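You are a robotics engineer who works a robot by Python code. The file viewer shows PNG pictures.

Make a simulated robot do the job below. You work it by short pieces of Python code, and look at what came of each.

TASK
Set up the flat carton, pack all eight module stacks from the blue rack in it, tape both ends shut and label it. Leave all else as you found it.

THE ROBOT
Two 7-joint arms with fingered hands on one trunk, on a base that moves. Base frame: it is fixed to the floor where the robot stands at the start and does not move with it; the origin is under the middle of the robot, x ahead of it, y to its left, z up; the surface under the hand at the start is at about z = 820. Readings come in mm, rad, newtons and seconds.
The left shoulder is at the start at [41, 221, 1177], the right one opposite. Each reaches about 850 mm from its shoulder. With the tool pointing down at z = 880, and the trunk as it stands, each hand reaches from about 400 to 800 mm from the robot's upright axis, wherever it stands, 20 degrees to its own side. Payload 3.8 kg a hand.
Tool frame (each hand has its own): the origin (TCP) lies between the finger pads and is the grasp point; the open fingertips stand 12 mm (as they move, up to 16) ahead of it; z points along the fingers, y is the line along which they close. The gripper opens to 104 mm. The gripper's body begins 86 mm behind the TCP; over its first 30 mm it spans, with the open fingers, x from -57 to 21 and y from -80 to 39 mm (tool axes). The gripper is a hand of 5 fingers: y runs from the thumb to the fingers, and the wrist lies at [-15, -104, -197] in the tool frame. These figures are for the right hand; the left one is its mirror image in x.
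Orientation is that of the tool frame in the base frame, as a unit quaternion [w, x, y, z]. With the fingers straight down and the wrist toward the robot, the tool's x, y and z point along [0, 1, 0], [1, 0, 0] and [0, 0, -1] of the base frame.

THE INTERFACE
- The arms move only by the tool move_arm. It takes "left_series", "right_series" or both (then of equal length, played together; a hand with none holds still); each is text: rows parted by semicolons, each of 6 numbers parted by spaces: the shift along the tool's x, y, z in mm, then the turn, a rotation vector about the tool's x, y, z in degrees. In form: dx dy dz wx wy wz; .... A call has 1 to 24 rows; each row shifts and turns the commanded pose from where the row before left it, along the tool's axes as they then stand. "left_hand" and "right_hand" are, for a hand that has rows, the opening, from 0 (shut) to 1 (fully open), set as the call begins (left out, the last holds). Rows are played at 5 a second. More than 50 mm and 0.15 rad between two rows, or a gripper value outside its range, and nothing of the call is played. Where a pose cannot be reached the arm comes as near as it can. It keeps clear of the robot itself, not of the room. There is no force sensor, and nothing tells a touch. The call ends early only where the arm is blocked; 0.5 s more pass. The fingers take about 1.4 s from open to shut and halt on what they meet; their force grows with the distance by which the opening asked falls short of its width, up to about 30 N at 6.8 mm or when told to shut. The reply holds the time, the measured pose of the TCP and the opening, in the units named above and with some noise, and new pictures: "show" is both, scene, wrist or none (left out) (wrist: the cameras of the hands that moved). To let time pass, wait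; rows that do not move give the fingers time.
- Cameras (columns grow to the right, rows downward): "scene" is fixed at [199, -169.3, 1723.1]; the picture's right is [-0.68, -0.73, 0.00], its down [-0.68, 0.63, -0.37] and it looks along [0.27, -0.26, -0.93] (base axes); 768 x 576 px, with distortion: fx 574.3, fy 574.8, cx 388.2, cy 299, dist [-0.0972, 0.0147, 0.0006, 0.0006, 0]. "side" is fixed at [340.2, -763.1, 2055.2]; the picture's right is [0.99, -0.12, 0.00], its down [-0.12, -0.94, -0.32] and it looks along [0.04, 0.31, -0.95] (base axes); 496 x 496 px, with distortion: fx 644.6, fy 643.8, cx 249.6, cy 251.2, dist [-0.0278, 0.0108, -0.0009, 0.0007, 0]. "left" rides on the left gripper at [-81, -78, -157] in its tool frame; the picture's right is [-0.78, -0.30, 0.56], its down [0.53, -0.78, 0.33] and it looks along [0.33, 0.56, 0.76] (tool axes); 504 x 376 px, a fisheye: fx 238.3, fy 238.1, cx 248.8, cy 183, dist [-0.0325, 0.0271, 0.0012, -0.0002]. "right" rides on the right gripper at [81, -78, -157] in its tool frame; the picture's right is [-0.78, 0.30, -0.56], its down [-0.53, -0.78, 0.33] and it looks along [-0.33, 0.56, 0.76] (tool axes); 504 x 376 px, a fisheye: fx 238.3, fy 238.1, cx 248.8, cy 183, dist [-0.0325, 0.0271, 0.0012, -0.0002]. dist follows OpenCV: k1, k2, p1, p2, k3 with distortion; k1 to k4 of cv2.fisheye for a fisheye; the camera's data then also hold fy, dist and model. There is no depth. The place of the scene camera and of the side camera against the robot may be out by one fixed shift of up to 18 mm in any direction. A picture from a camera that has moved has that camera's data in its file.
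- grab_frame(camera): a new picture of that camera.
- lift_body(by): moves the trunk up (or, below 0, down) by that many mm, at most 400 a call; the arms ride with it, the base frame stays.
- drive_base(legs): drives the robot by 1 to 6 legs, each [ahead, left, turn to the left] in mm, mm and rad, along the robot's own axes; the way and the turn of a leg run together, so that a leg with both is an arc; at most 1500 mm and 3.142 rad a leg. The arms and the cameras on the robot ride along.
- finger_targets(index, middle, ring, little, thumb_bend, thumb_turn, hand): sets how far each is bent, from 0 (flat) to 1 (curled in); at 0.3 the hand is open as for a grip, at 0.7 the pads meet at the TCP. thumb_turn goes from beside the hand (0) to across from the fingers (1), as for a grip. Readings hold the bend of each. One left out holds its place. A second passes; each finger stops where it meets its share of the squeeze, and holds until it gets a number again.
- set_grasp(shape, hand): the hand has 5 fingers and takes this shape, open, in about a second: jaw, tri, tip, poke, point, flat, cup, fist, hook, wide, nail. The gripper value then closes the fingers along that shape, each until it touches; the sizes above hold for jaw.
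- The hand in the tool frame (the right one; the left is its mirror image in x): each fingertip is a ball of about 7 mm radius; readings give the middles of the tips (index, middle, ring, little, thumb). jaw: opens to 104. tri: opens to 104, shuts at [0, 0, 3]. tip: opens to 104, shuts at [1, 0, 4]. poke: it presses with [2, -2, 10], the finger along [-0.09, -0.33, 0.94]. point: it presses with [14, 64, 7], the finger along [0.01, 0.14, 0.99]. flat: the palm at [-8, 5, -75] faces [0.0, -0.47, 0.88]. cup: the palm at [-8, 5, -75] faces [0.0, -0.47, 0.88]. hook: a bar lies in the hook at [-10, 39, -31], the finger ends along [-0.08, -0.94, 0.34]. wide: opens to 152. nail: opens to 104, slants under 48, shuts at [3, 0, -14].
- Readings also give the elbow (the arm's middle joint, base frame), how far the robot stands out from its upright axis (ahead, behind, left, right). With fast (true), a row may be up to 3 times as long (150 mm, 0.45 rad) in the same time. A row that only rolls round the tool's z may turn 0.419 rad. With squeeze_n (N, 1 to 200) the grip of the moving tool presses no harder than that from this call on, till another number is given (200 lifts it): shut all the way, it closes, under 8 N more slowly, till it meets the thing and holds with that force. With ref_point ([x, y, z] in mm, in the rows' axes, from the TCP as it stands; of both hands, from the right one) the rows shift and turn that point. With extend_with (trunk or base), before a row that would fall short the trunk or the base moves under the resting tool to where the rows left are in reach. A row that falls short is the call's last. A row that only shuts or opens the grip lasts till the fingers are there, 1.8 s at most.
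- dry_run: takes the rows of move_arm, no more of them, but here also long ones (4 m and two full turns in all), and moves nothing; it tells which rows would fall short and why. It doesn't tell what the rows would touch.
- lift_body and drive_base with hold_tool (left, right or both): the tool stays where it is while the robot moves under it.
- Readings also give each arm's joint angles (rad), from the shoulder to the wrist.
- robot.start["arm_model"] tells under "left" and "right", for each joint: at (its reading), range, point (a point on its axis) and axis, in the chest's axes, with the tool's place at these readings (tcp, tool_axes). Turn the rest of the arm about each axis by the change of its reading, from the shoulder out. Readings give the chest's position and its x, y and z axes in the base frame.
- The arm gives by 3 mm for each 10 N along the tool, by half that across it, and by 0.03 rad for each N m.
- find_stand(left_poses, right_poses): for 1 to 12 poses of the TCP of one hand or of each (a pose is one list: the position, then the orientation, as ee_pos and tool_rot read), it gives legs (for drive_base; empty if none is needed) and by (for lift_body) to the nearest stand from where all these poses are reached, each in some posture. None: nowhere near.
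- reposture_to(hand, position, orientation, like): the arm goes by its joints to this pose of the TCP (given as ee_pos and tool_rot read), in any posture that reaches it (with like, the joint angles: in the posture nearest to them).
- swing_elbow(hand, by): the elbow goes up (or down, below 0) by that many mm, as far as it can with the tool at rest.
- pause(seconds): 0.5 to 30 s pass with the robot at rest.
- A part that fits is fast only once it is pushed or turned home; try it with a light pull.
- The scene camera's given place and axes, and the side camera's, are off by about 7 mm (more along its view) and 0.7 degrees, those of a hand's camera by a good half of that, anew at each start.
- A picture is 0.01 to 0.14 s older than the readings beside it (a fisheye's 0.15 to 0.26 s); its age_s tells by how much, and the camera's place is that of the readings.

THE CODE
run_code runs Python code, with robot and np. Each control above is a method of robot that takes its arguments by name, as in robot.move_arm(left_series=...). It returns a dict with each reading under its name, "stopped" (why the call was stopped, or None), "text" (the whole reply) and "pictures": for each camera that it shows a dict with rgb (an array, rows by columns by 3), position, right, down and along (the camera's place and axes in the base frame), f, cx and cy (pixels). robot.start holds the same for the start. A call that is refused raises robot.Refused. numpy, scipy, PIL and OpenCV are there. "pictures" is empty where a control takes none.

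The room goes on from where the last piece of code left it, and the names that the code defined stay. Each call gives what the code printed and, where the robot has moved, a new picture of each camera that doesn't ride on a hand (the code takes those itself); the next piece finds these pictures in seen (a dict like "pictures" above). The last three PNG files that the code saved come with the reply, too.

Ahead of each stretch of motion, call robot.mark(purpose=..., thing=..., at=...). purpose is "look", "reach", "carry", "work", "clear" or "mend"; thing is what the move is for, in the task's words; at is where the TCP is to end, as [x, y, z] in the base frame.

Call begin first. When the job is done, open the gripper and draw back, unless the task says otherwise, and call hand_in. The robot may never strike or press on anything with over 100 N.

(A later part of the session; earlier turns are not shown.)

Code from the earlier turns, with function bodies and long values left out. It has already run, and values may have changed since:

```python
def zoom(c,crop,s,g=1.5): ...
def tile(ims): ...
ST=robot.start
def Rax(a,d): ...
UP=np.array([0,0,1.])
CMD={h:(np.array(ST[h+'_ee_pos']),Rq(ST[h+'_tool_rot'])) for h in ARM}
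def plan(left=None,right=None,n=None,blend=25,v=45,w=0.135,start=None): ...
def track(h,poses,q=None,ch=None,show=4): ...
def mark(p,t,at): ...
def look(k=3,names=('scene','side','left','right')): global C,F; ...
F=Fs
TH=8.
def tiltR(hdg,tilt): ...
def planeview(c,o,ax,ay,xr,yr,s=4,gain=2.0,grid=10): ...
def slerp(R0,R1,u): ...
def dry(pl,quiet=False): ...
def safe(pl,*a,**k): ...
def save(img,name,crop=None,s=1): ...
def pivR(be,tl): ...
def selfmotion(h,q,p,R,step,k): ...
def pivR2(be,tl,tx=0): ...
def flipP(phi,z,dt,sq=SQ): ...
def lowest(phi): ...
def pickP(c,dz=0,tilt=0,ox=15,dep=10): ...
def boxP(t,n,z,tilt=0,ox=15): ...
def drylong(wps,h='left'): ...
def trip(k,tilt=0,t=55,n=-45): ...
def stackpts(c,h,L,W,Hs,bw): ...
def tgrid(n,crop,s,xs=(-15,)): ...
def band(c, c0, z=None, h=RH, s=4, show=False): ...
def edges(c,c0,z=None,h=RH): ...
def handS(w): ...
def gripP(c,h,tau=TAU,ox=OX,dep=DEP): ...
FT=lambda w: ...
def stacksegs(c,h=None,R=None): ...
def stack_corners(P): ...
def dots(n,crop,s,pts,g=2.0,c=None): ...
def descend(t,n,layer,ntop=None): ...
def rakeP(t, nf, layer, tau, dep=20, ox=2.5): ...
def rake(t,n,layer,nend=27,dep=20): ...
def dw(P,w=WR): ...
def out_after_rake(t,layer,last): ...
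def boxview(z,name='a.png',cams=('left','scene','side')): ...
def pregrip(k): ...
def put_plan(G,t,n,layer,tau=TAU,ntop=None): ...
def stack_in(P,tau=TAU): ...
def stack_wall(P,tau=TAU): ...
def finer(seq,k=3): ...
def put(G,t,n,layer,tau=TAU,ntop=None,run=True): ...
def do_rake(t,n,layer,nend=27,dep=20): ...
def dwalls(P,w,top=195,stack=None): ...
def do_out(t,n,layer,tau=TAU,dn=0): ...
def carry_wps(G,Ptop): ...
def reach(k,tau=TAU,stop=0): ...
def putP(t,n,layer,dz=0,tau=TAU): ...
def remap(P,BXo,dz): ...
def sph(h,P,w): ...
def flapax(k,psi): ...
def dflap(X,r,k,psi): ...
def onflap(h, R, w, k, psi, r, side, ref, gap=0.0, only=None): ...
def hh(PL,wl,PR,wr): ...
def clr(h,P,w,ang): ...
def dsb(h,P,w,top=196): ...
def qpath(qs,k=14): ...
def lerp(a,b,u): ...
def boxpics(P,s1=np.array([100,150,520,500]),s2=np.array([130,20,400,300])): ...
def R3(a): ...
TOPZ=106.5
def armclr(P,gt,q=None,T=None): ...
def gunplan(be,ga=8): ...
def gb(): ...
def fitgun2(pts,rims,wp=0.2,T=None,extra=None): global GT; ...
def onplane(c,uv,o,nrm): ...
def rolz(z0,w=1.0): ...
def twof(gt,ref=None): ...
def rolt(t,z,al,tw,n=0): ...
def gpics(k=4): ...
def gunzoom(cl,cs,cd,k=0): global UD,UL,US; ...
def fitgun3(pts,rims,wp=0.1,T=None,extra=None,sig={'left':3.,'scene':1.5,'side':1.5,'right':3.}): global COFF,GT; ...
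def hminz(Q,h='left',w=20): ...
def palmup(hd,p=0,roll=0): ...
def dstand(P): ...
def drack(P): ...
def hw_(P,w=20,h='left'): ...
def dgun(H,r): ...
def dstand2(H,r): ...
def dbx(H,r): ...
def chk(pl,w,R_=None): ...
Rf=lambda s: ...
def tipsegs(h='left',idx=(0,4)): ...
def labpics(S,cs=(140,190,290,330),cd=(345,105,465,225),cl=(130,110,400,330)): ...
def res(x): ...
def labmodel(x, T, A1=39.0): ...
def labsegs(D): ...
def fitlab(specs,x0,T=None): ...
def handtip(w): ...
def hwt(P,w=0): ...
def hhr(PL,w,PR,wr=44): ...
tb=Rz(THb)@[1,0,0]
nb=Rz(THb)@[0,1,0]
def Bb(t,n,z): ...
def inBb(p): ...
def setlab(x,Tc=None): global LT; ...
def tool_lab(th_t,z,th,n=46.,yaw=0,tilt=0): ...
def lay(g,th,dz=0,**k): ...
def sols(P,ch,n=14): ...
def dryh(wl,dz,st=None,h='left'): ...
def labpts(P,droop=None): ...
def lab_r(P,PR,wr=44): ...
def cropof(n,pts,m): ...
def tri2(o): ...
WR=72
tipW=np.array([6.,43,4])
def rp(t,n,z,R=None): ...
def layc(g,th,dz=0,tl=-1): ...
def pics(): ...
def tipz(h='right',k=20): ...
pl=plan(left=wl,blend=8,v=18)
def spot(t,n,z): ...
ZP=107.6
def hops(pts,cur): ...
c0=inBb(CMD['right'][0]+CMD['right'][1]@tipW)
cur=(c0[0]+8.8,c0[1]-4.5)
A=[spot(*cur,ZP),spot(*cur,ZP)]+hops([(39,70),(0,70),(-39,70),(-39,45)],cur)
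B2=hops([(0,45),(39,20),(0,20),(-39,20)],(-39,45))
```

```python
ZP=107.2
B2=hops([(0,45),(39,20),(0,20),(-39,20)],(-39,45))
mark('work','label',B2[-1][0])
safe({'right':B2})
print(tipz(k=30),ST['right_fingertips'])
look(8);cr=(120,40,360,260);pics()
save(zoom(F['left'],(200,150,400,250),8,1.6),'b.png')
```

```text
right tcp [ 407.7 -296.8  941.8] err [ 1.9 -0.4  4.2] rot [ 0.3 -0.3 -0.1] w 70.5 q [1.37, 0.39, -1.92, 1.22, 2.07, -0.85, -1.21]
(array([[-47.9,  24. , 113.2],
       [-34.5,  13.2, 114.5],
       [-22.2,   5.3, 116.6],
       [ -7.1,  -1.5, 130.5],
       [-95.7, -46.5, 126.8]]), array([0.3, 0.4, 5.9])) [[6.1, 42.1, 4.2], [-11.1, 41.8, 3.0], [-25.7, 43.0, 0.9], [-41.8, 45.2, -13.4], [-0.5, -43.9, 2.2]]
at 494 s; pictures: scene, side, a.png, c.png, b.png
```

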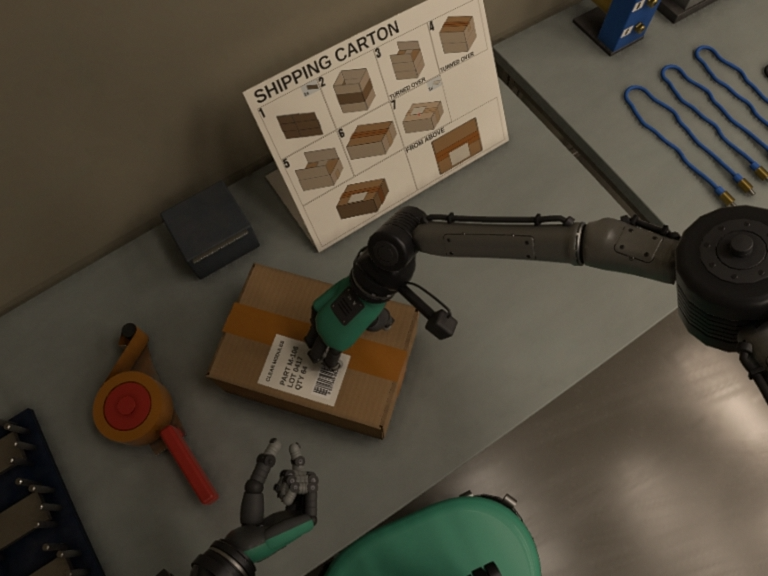

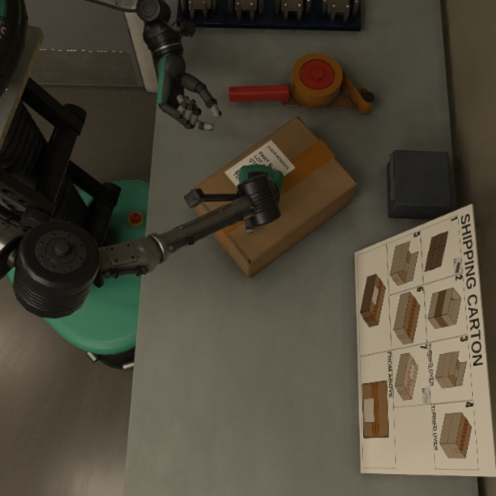

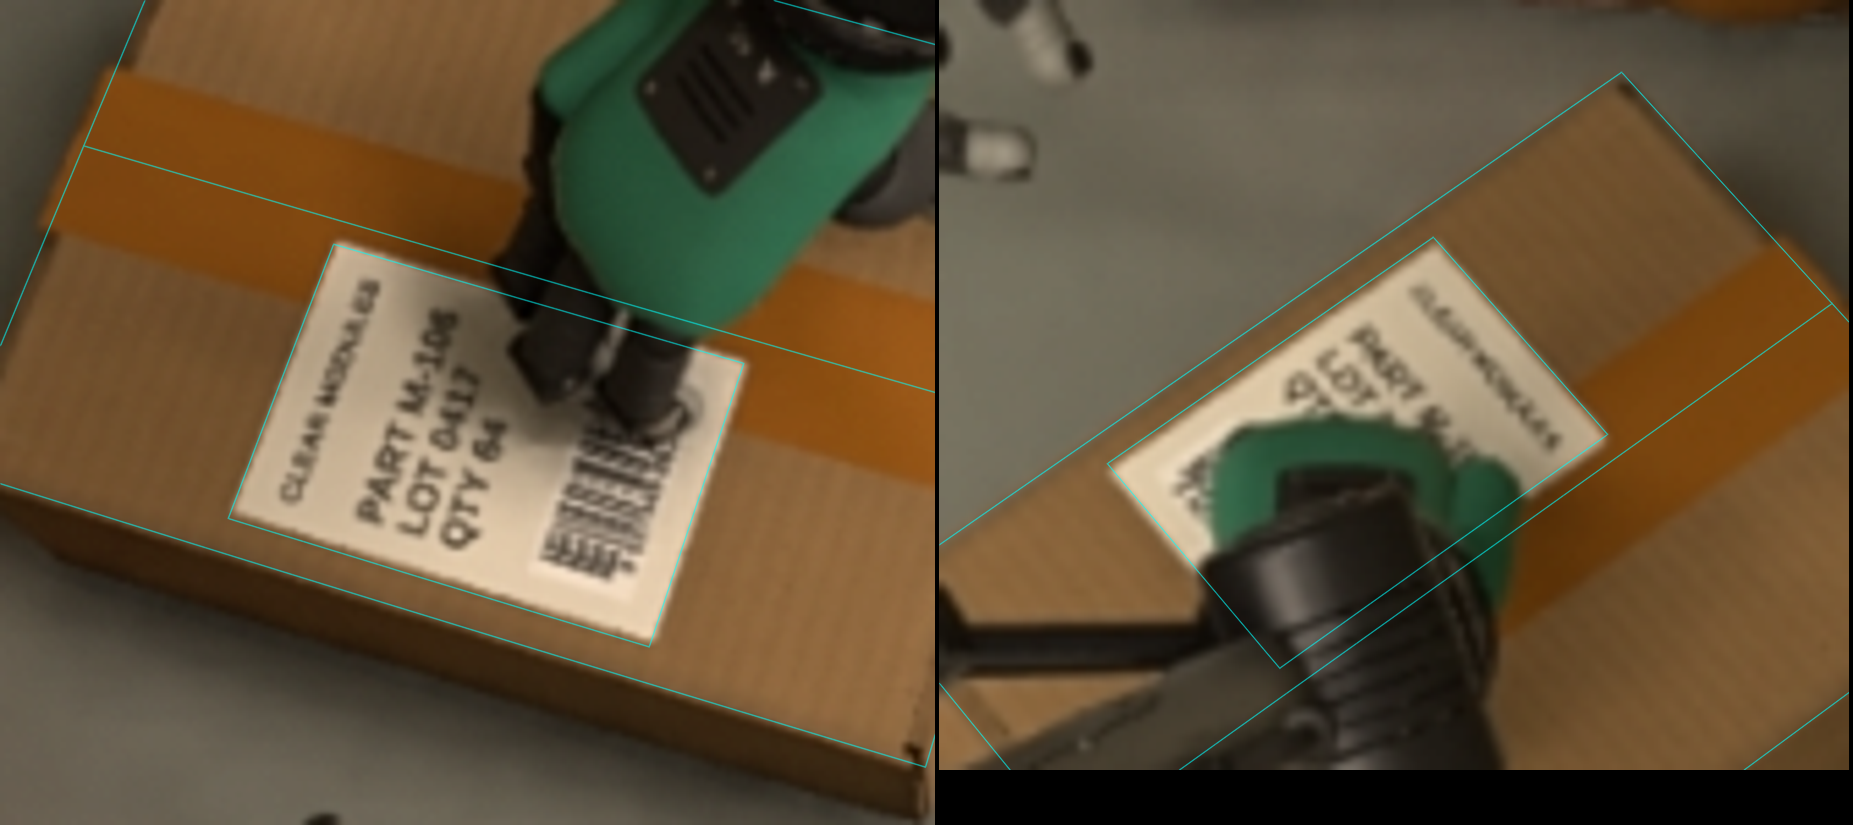

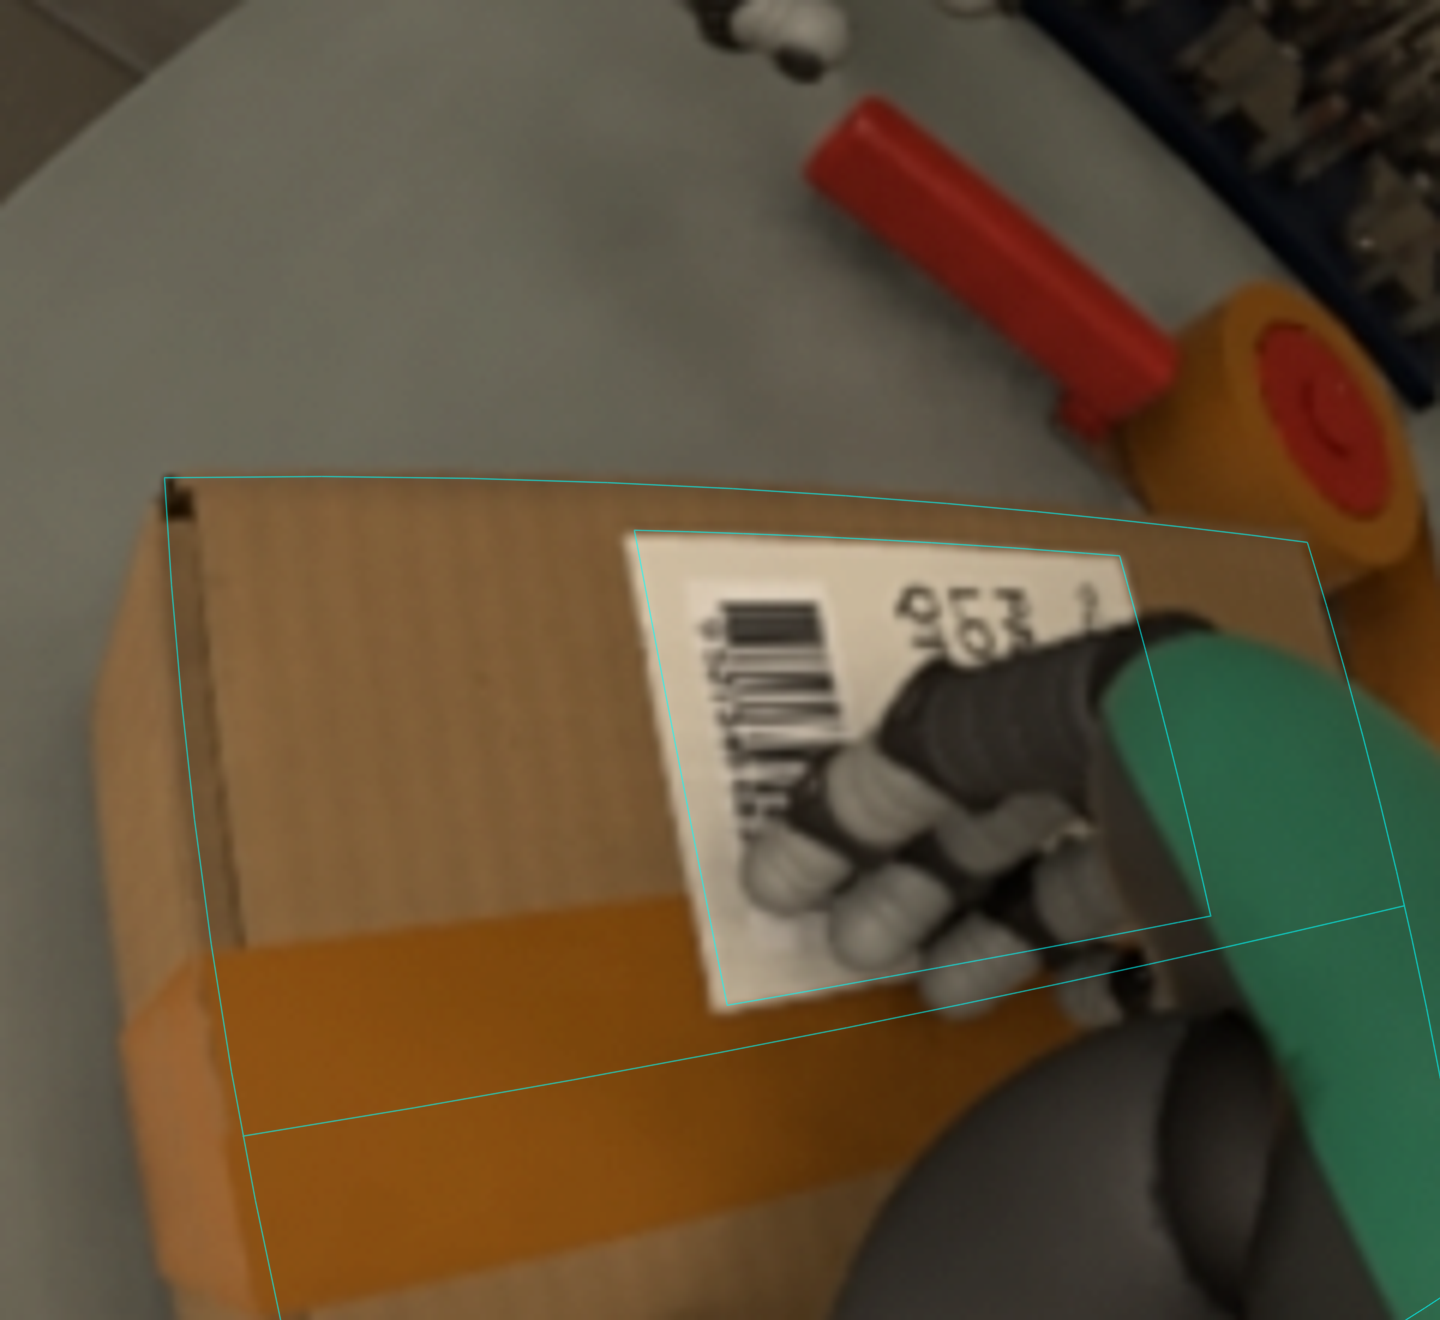

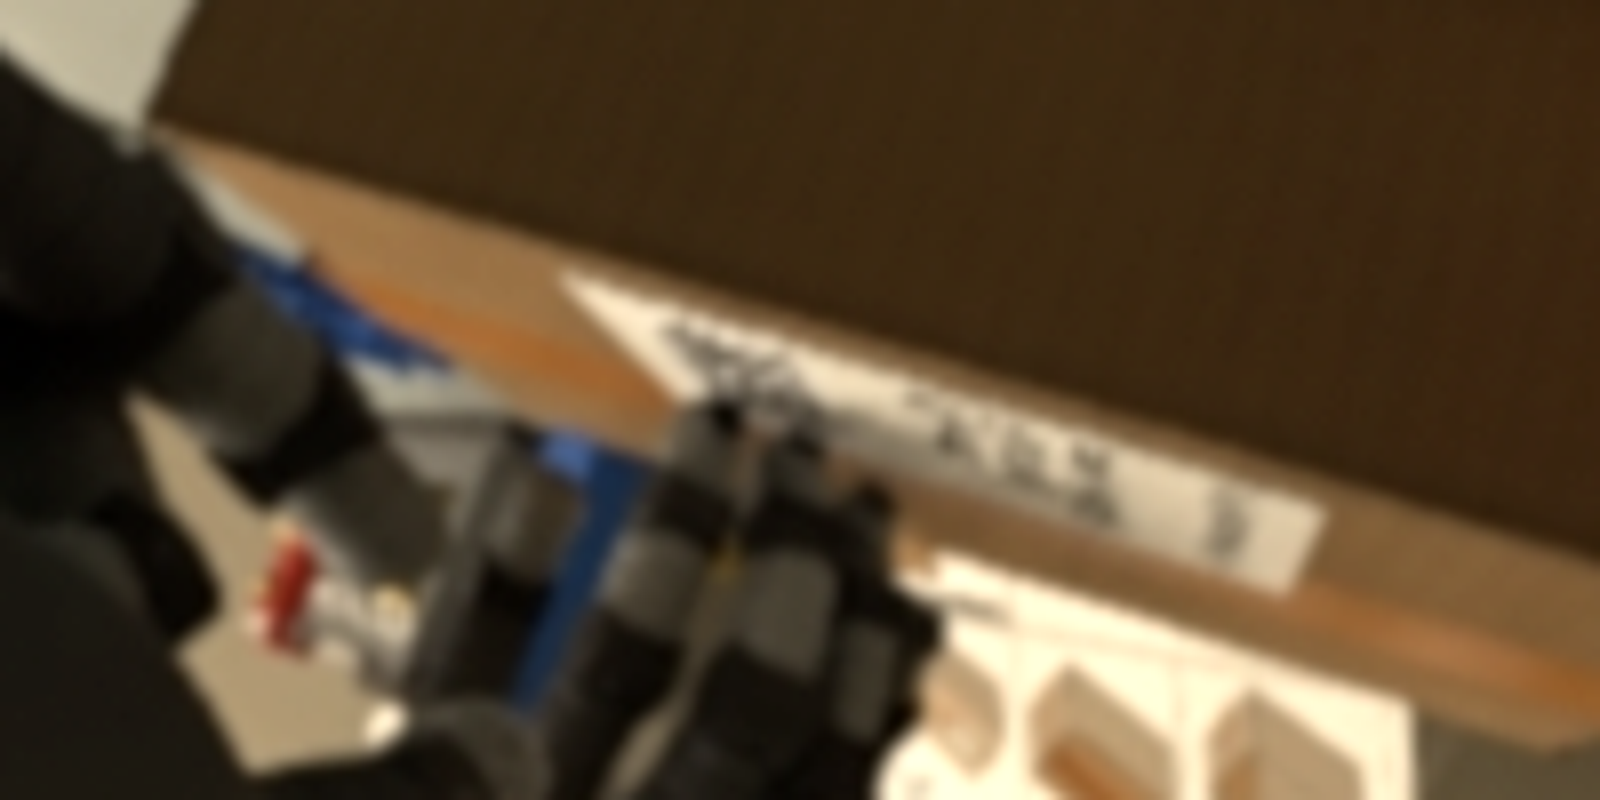

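```python
pR,RR=CMD['right'];pL,RL_=CMD['left']
wr=[(pR+UP*45,RR),(np.array([385,-500,1070.]),tiltR(TH+10,8))]
RLf=Rax(RL_[:,2],0)@RL_
RLf=slerp(RL_,palmup(-50),1.0) if False else palmup(-50)
wl=[(np.array([400,-30,1070.]),RLf)]
pl=plan(left=wl,right=wr,blend=30,v=35,w=0.11)
for P,PR in zip(pl['left'],pl['right']):
    H,r=hwt(P,104);b,rb=hw_(PR,104,'right')
    print(P[0].round(),PR[0].round(),'L box %.0f gun %.0f rack %.0f | R box %.0f xmax %.0f hh %.0f'%(dbx(H,r),dgun(H,r),drack(H),dbx(b,rb),(b[:,0]+rb).max(),hhr(P,104,PR,104)))
track('left',pl['left'],show=3);track('right',pl['right'],show=3);print(dry(pl))
```

```text
[ 361. -118.  985.] [ 406. -296.  958.] L box 55 gun 157 rack 104 | R box 12 xmax 470 hh 102
[ 366. -106.  996.] [ 404. -311.  987.] L box 65 gun 153 rack 119 | R box 41 xmax 470 hh 127
[ 371.  -95. 1008.] [ 401. -340. 1001.] L box 76 gun 146 rack 138 | R box 55 xmax 473 hh 165
[ 377.  -83. 1019.] [ 398. -369. 1014.] L box 87 gun 139 rack 158 | R box 68 xmax 476 hh 207
[ 382.  -71. 1031.] [ 395. -399. 1027.] L box 99 gun 135 rack 178 | R box 80 xmax 477 hh 251
[ 387.  -59. 1042.] [ 392. -428. 1039.] L box 111 gun 134 rack 180 | R box 93 xmax 478 hh 296
[ 392.  -47. 1053.] [ 389. -457. 1052.] L box 124 gun 137 rack 175 | R box 109 xmax 478 hh 343
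[ 398.  -35. 1065.] [ 386. -487. 1064.] L box 137 gun 144 rack 173 | R box 130 xmax 477 hh 386
[ 400.  -30. 1070.] [ 385. -500. 1070.] L box 143 gun 148 rack 172 | R box 141 xmax 476 hh 405
   2 [-0.53, 0.01, 0.19, 2.22, 1.0, -1.18, 2.66] e 0 m 0.30 [ -51.  143. 1098.]
   5 [-0.54, -0.02, 0.27, 2.34, 0.87, -1.21, 2.5] e 0 m 0.17 [ -57.  138. 1099.]
   8 [-0.55, -0.01, 0.33, 2.42, 0.8, -1.2, 2.36] e 0 m 0.09 [ -58.  143. 1101.]
left worst margin 0.09 err 0 step 0.11
   2 [1.24, 0.59, -1.53, 1.4, 1.73, -1.05, -0.95] e 0 m 0.96 [  94. -537. 1281.]
   5 [1.17, 0.81, -1.34, 1.5, 1.63, -1.09, -0.73] e 0 m 0.92 [  42. -574. 1284.]
   8 [1.15, 0.94, -1.22, 1.51, 1.59, -1.12, -0.58] e 0 m 0.89 [   9. -591. 1293.]
right worst margin 0.83 err 0 step 0.18
dry n=9: every row is in reach
True
at 494 s; pictures: scene, side
```

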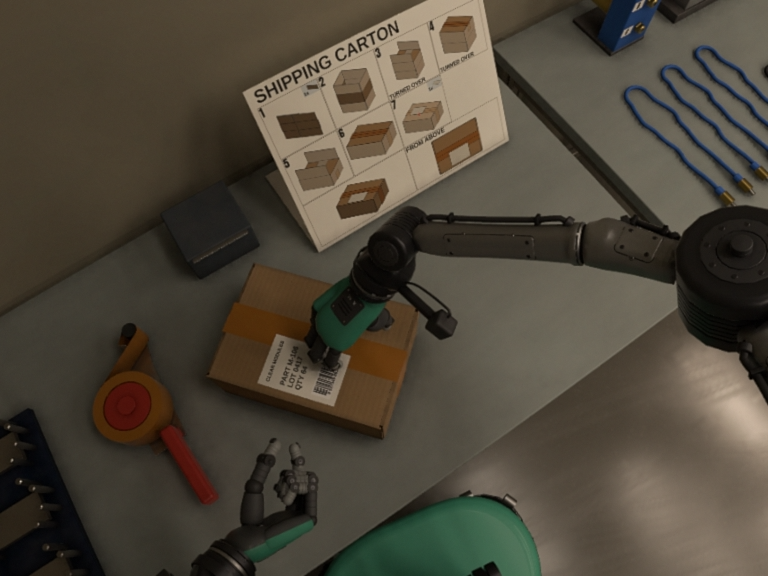

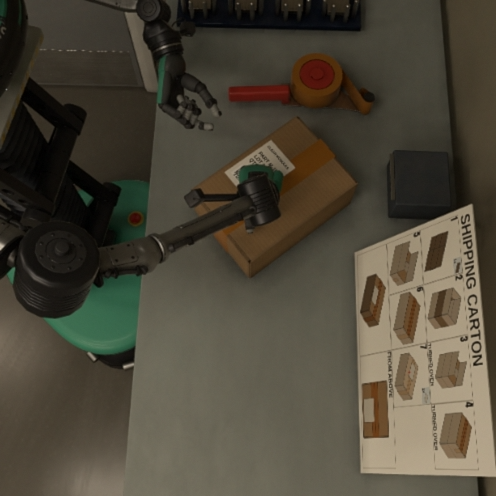

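```python
mark('clear','label',np.array([385,-500,1070.]))
safe(plan(right=[(pR+UP*45,RR)],v=22,n=2))
look(8)
save(zoom(F['left'],(200,150,400,250),8,1.6),'a.png');save(zoom(F['right'],(100,60,340,260),6,1.5),'b.png')
save(planeview(F['scene'],Bb(0,0,TOPZ),tb,-nb,(-150,150),(-110,110),4,1.7),'c.png')
```

```text
right tcp [ 408.  -297.8  983.7] err [ 2.2 -1.4  1.1] rot [-0.2 -0.2 -0. ] w 71.3 q [1.46, 0.43, -1.92, 1.31, 2.06, -0.89, -1.14]
at 495 s; pictures: scene, side, a.png, b.png, c.png
```

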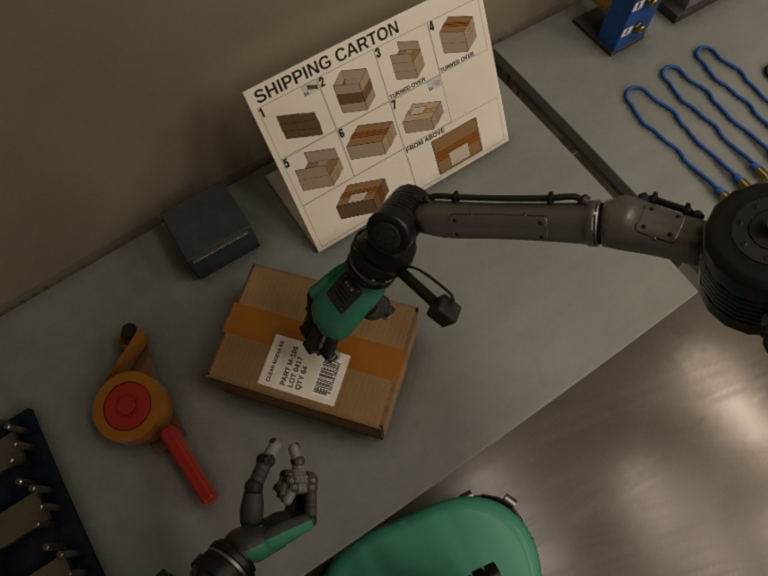

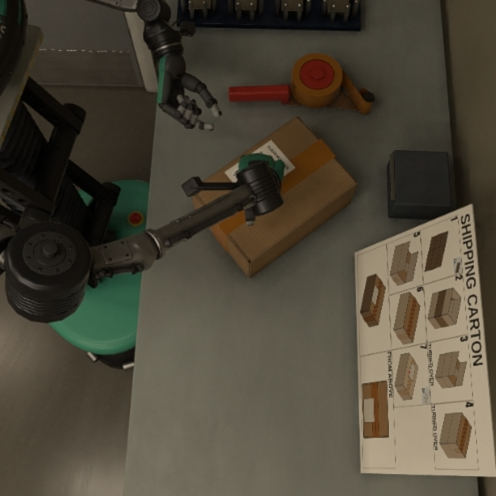

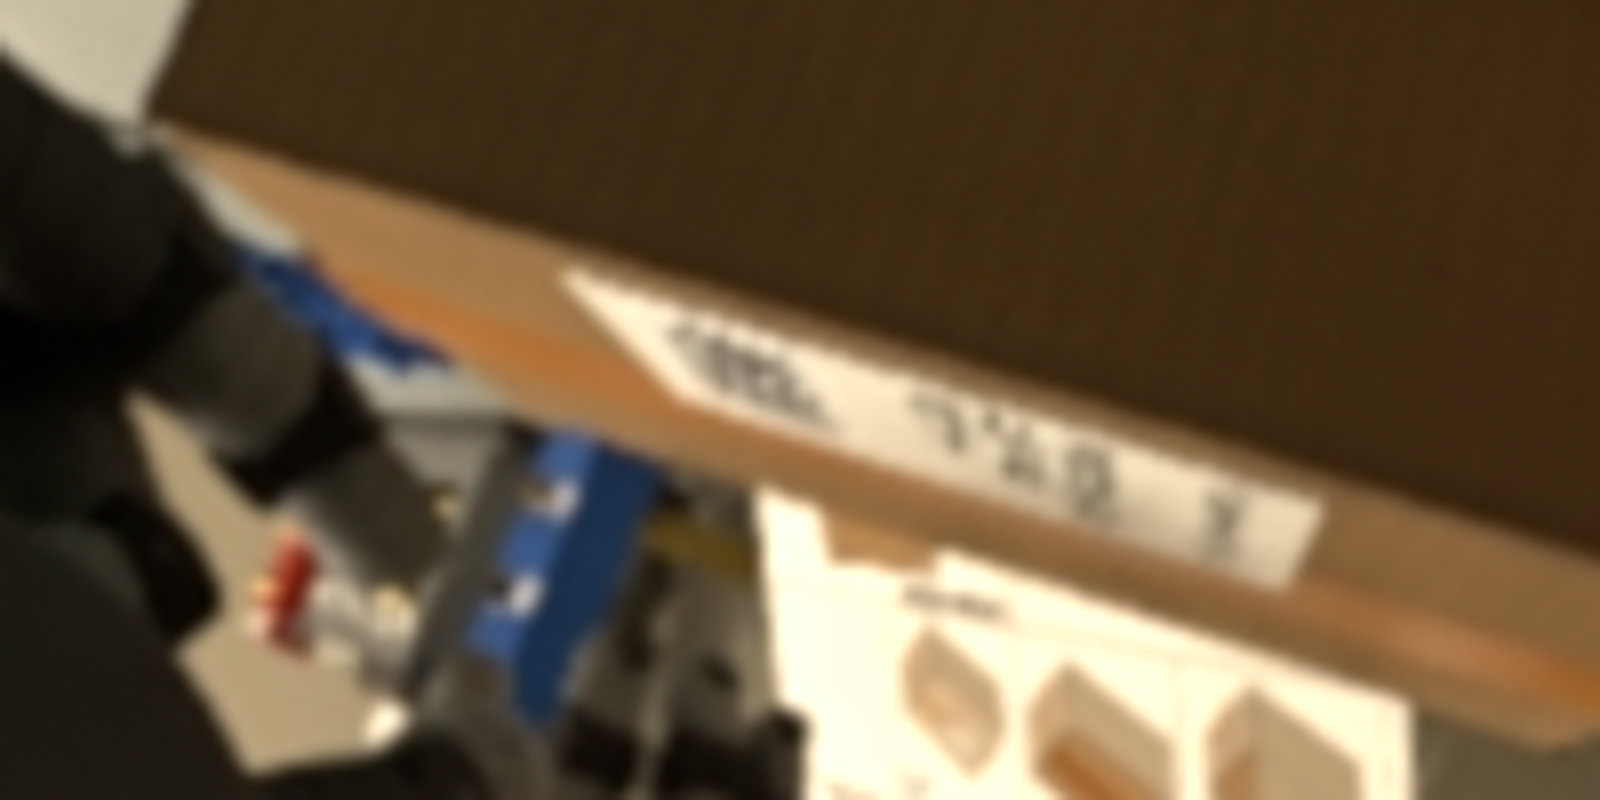

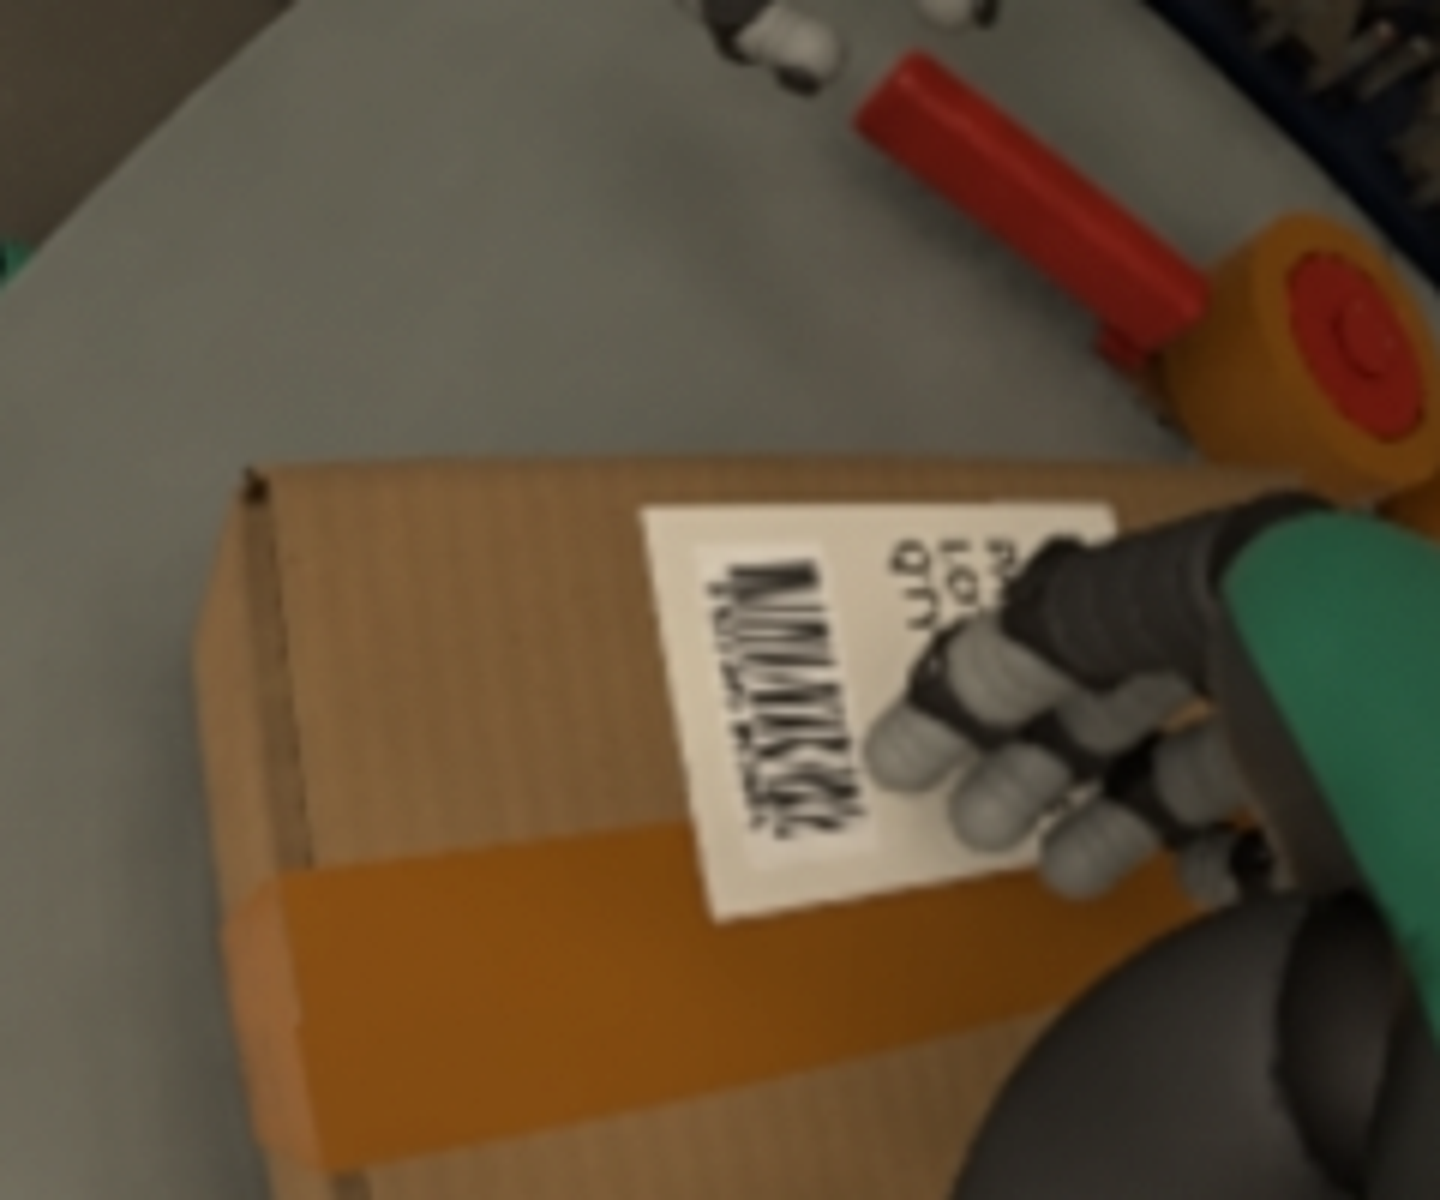

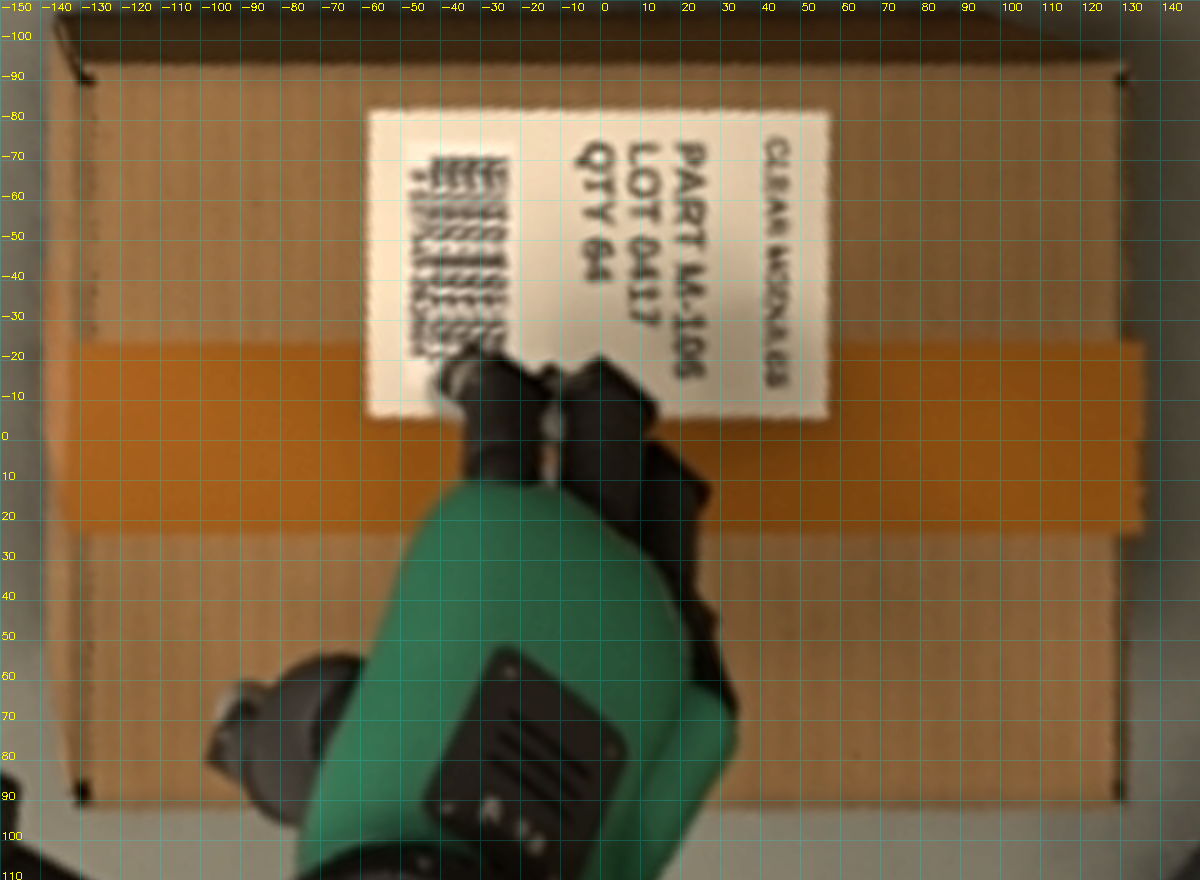

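```python
pl=plan(left=[(np.array([410,-25,1045.]),palmup(-52))],right=[(np.array([385,-500,1070.]),tiltR(TH+10,8))],v=35,w=0.11)
print([round(min(dbx(*hwt(P,104)),dgun(*hwt(P,104)))) for P in pl['left']])
mark('clear','carton',pl['right'][-1][0])
safe(pl,lh=1.0,rh=1.0)
look(8)
save(tile([zoom(F['right'],(0,0,504,376),1.8,1.5),zoom(F['left'],(0,0,504,376),1.8,1.5)]),'a.png')
save(tile([zoom(robot.start['pictures']['scene'],(0,0,768,576),1.2,1.4),zoom(F['scene'],(0,0,768,576),1.2,1.4)]),'b.png')
save(tile([zoom(robot.start['pictures']['side'],(0,0,496,496),1.8,1.4),zoom(F['side'],(0,0,496,496),1.8,1.4)]),'c.png')
print(ST['left_width'],ST['right_width'])
```

```text
[54, 64, 73, 83, 93, 104, 115, 119, 123]
left tcp [ 407.7  -24.5 1047.9] err [-2.3  0.5  2.9] rot [-0.1  0.3  0.2] w 94.7 q [-0.67, 0.45, 0.24, 2.33, 0.95, -0.85, 2.58]
right tcp [ 384.6 -499.9 1071.3] err [-0.4  0.1  1.3] rot [ 0.1 -0.4 -0.3] w 98.8 q [1.71, 0.93, -2.0, 1.52, 1.98, -0.82, -0.64]
94.7 98.8
at 515 s; pictures: scene, side, a.png, b.png, c.png
```

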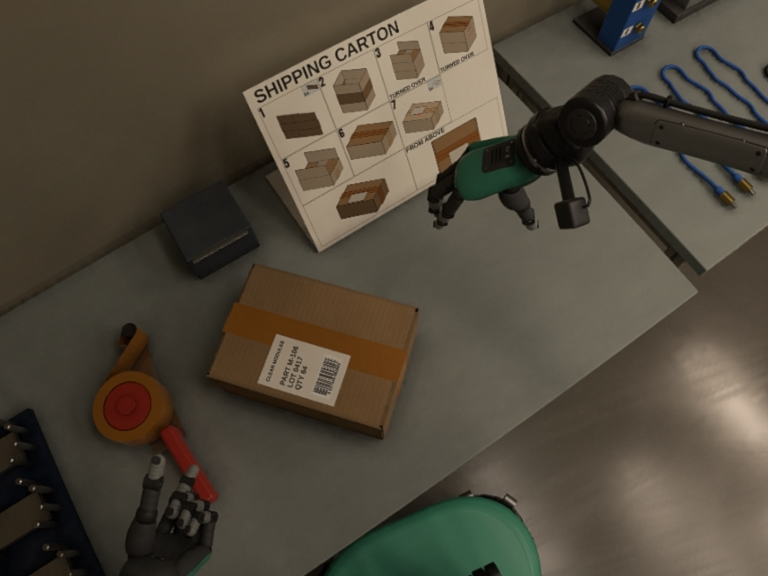

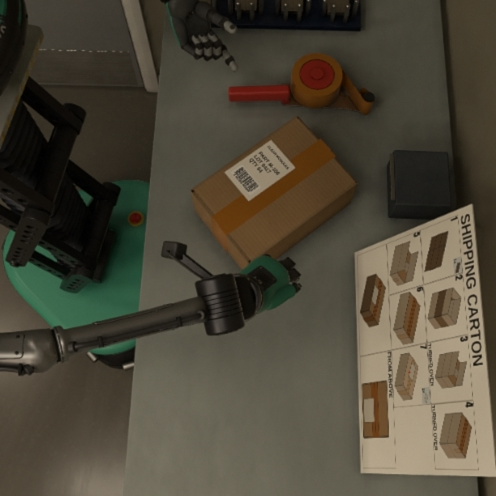

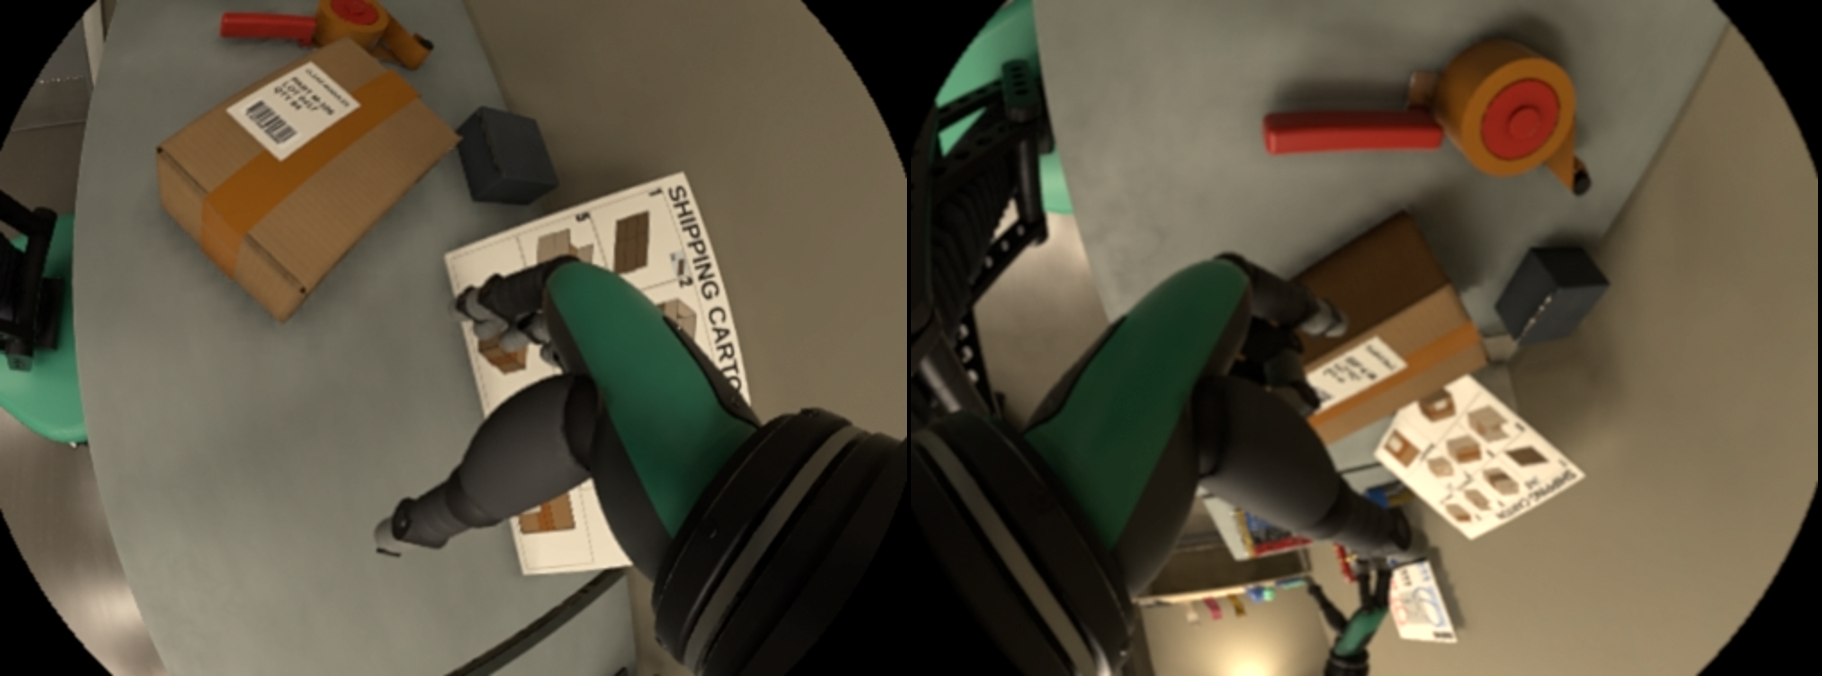

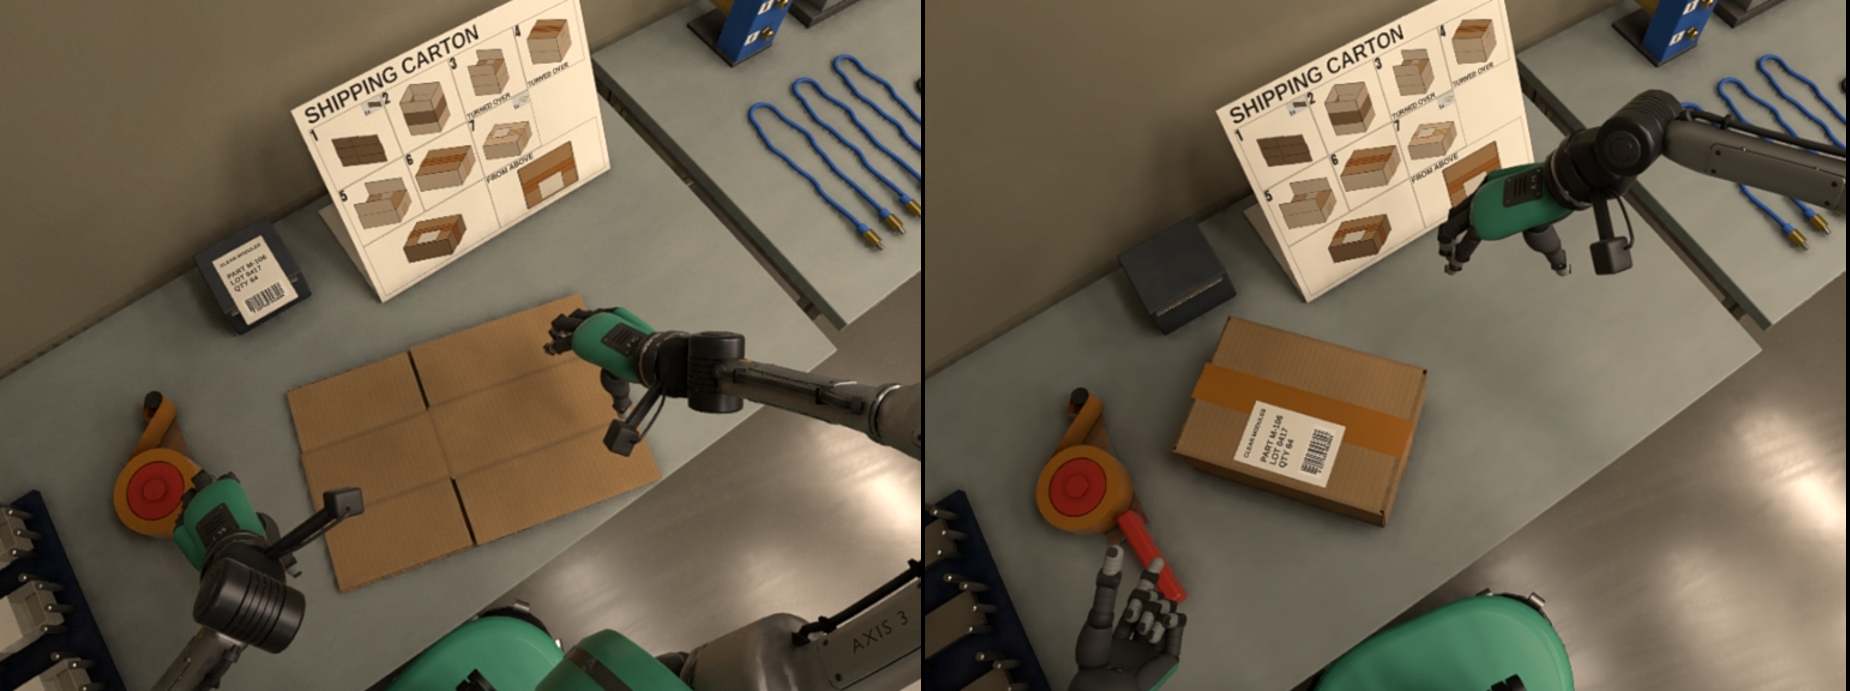

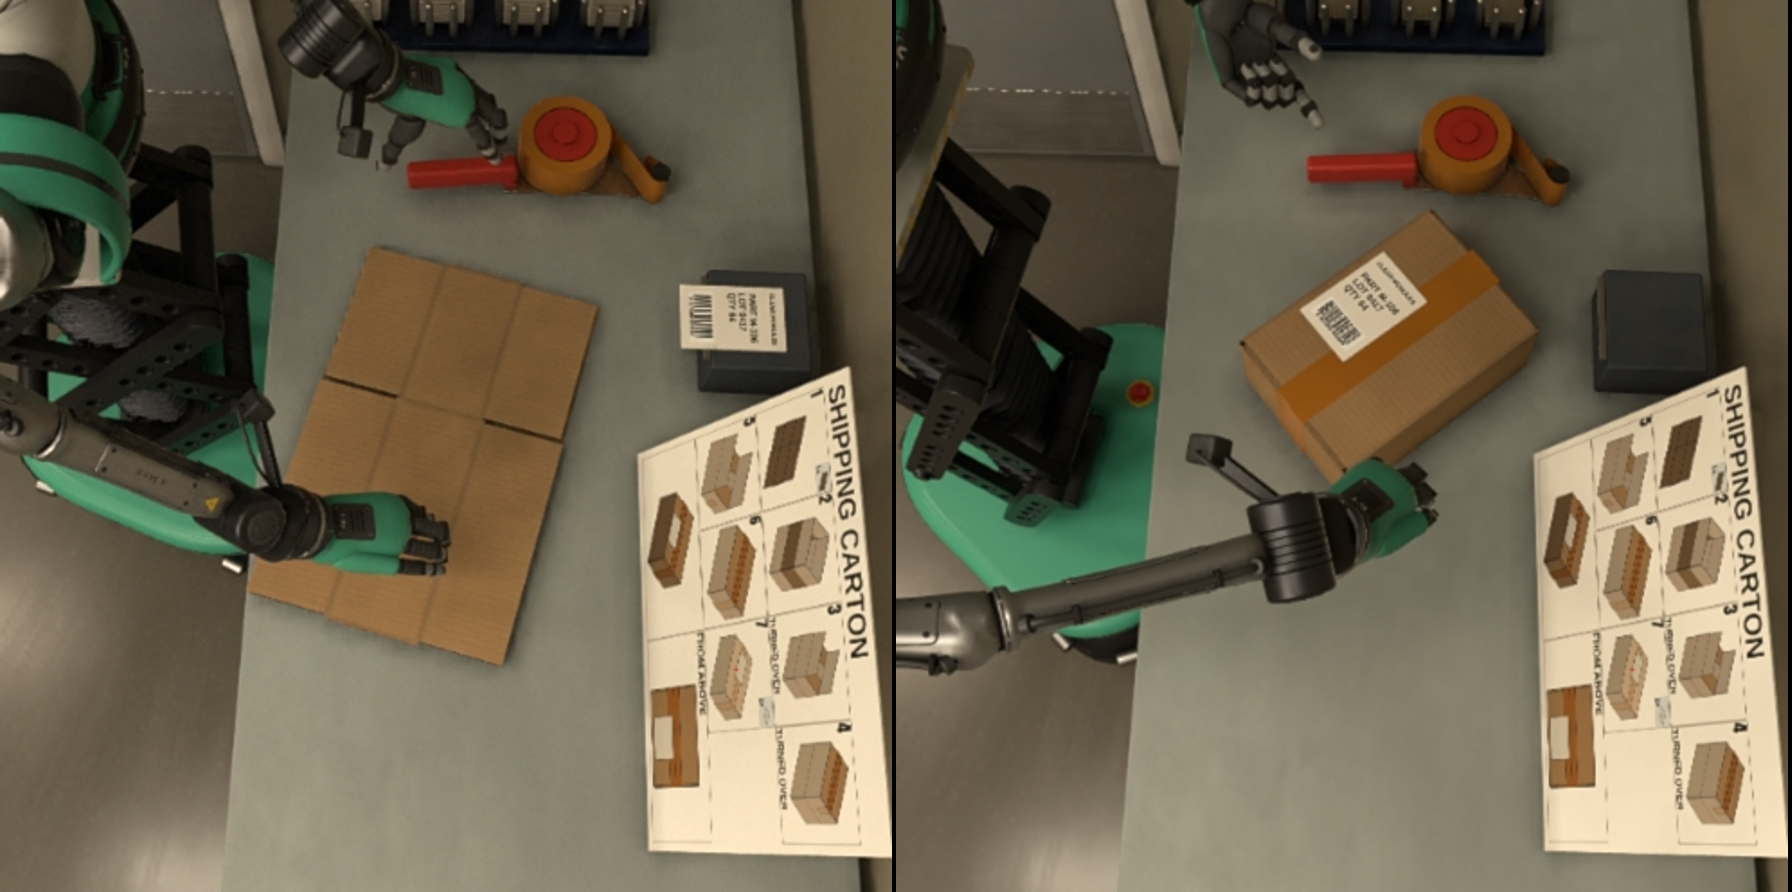

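```python
r1=robot.grab_frame(camera='scene');r2=robot.grab_frame(camera='scene');r3=robot.grab_frame(camera='side')
print(r1['text'][:1300]);print('----');print({k:r3.get(k) for k in ('time_s','left_width','right_width','left_joint angles','right_joint angles','left_elbow','chest position')})
look(2,['scene','side'])
save(planeview(F['scene'],Bb(0,0,TOPZ),tb,-nb,(-150,150),(-110,110),4,1.7),'a.png')
```

```text
taken
----
{'time_s': None, 'left_width': None, 'right_width': None, 'left_joint angles': None, 'right_joint angles': None, 'left_elbow': None, 'chest position': None}
at 520 s; pictures: a.png
```

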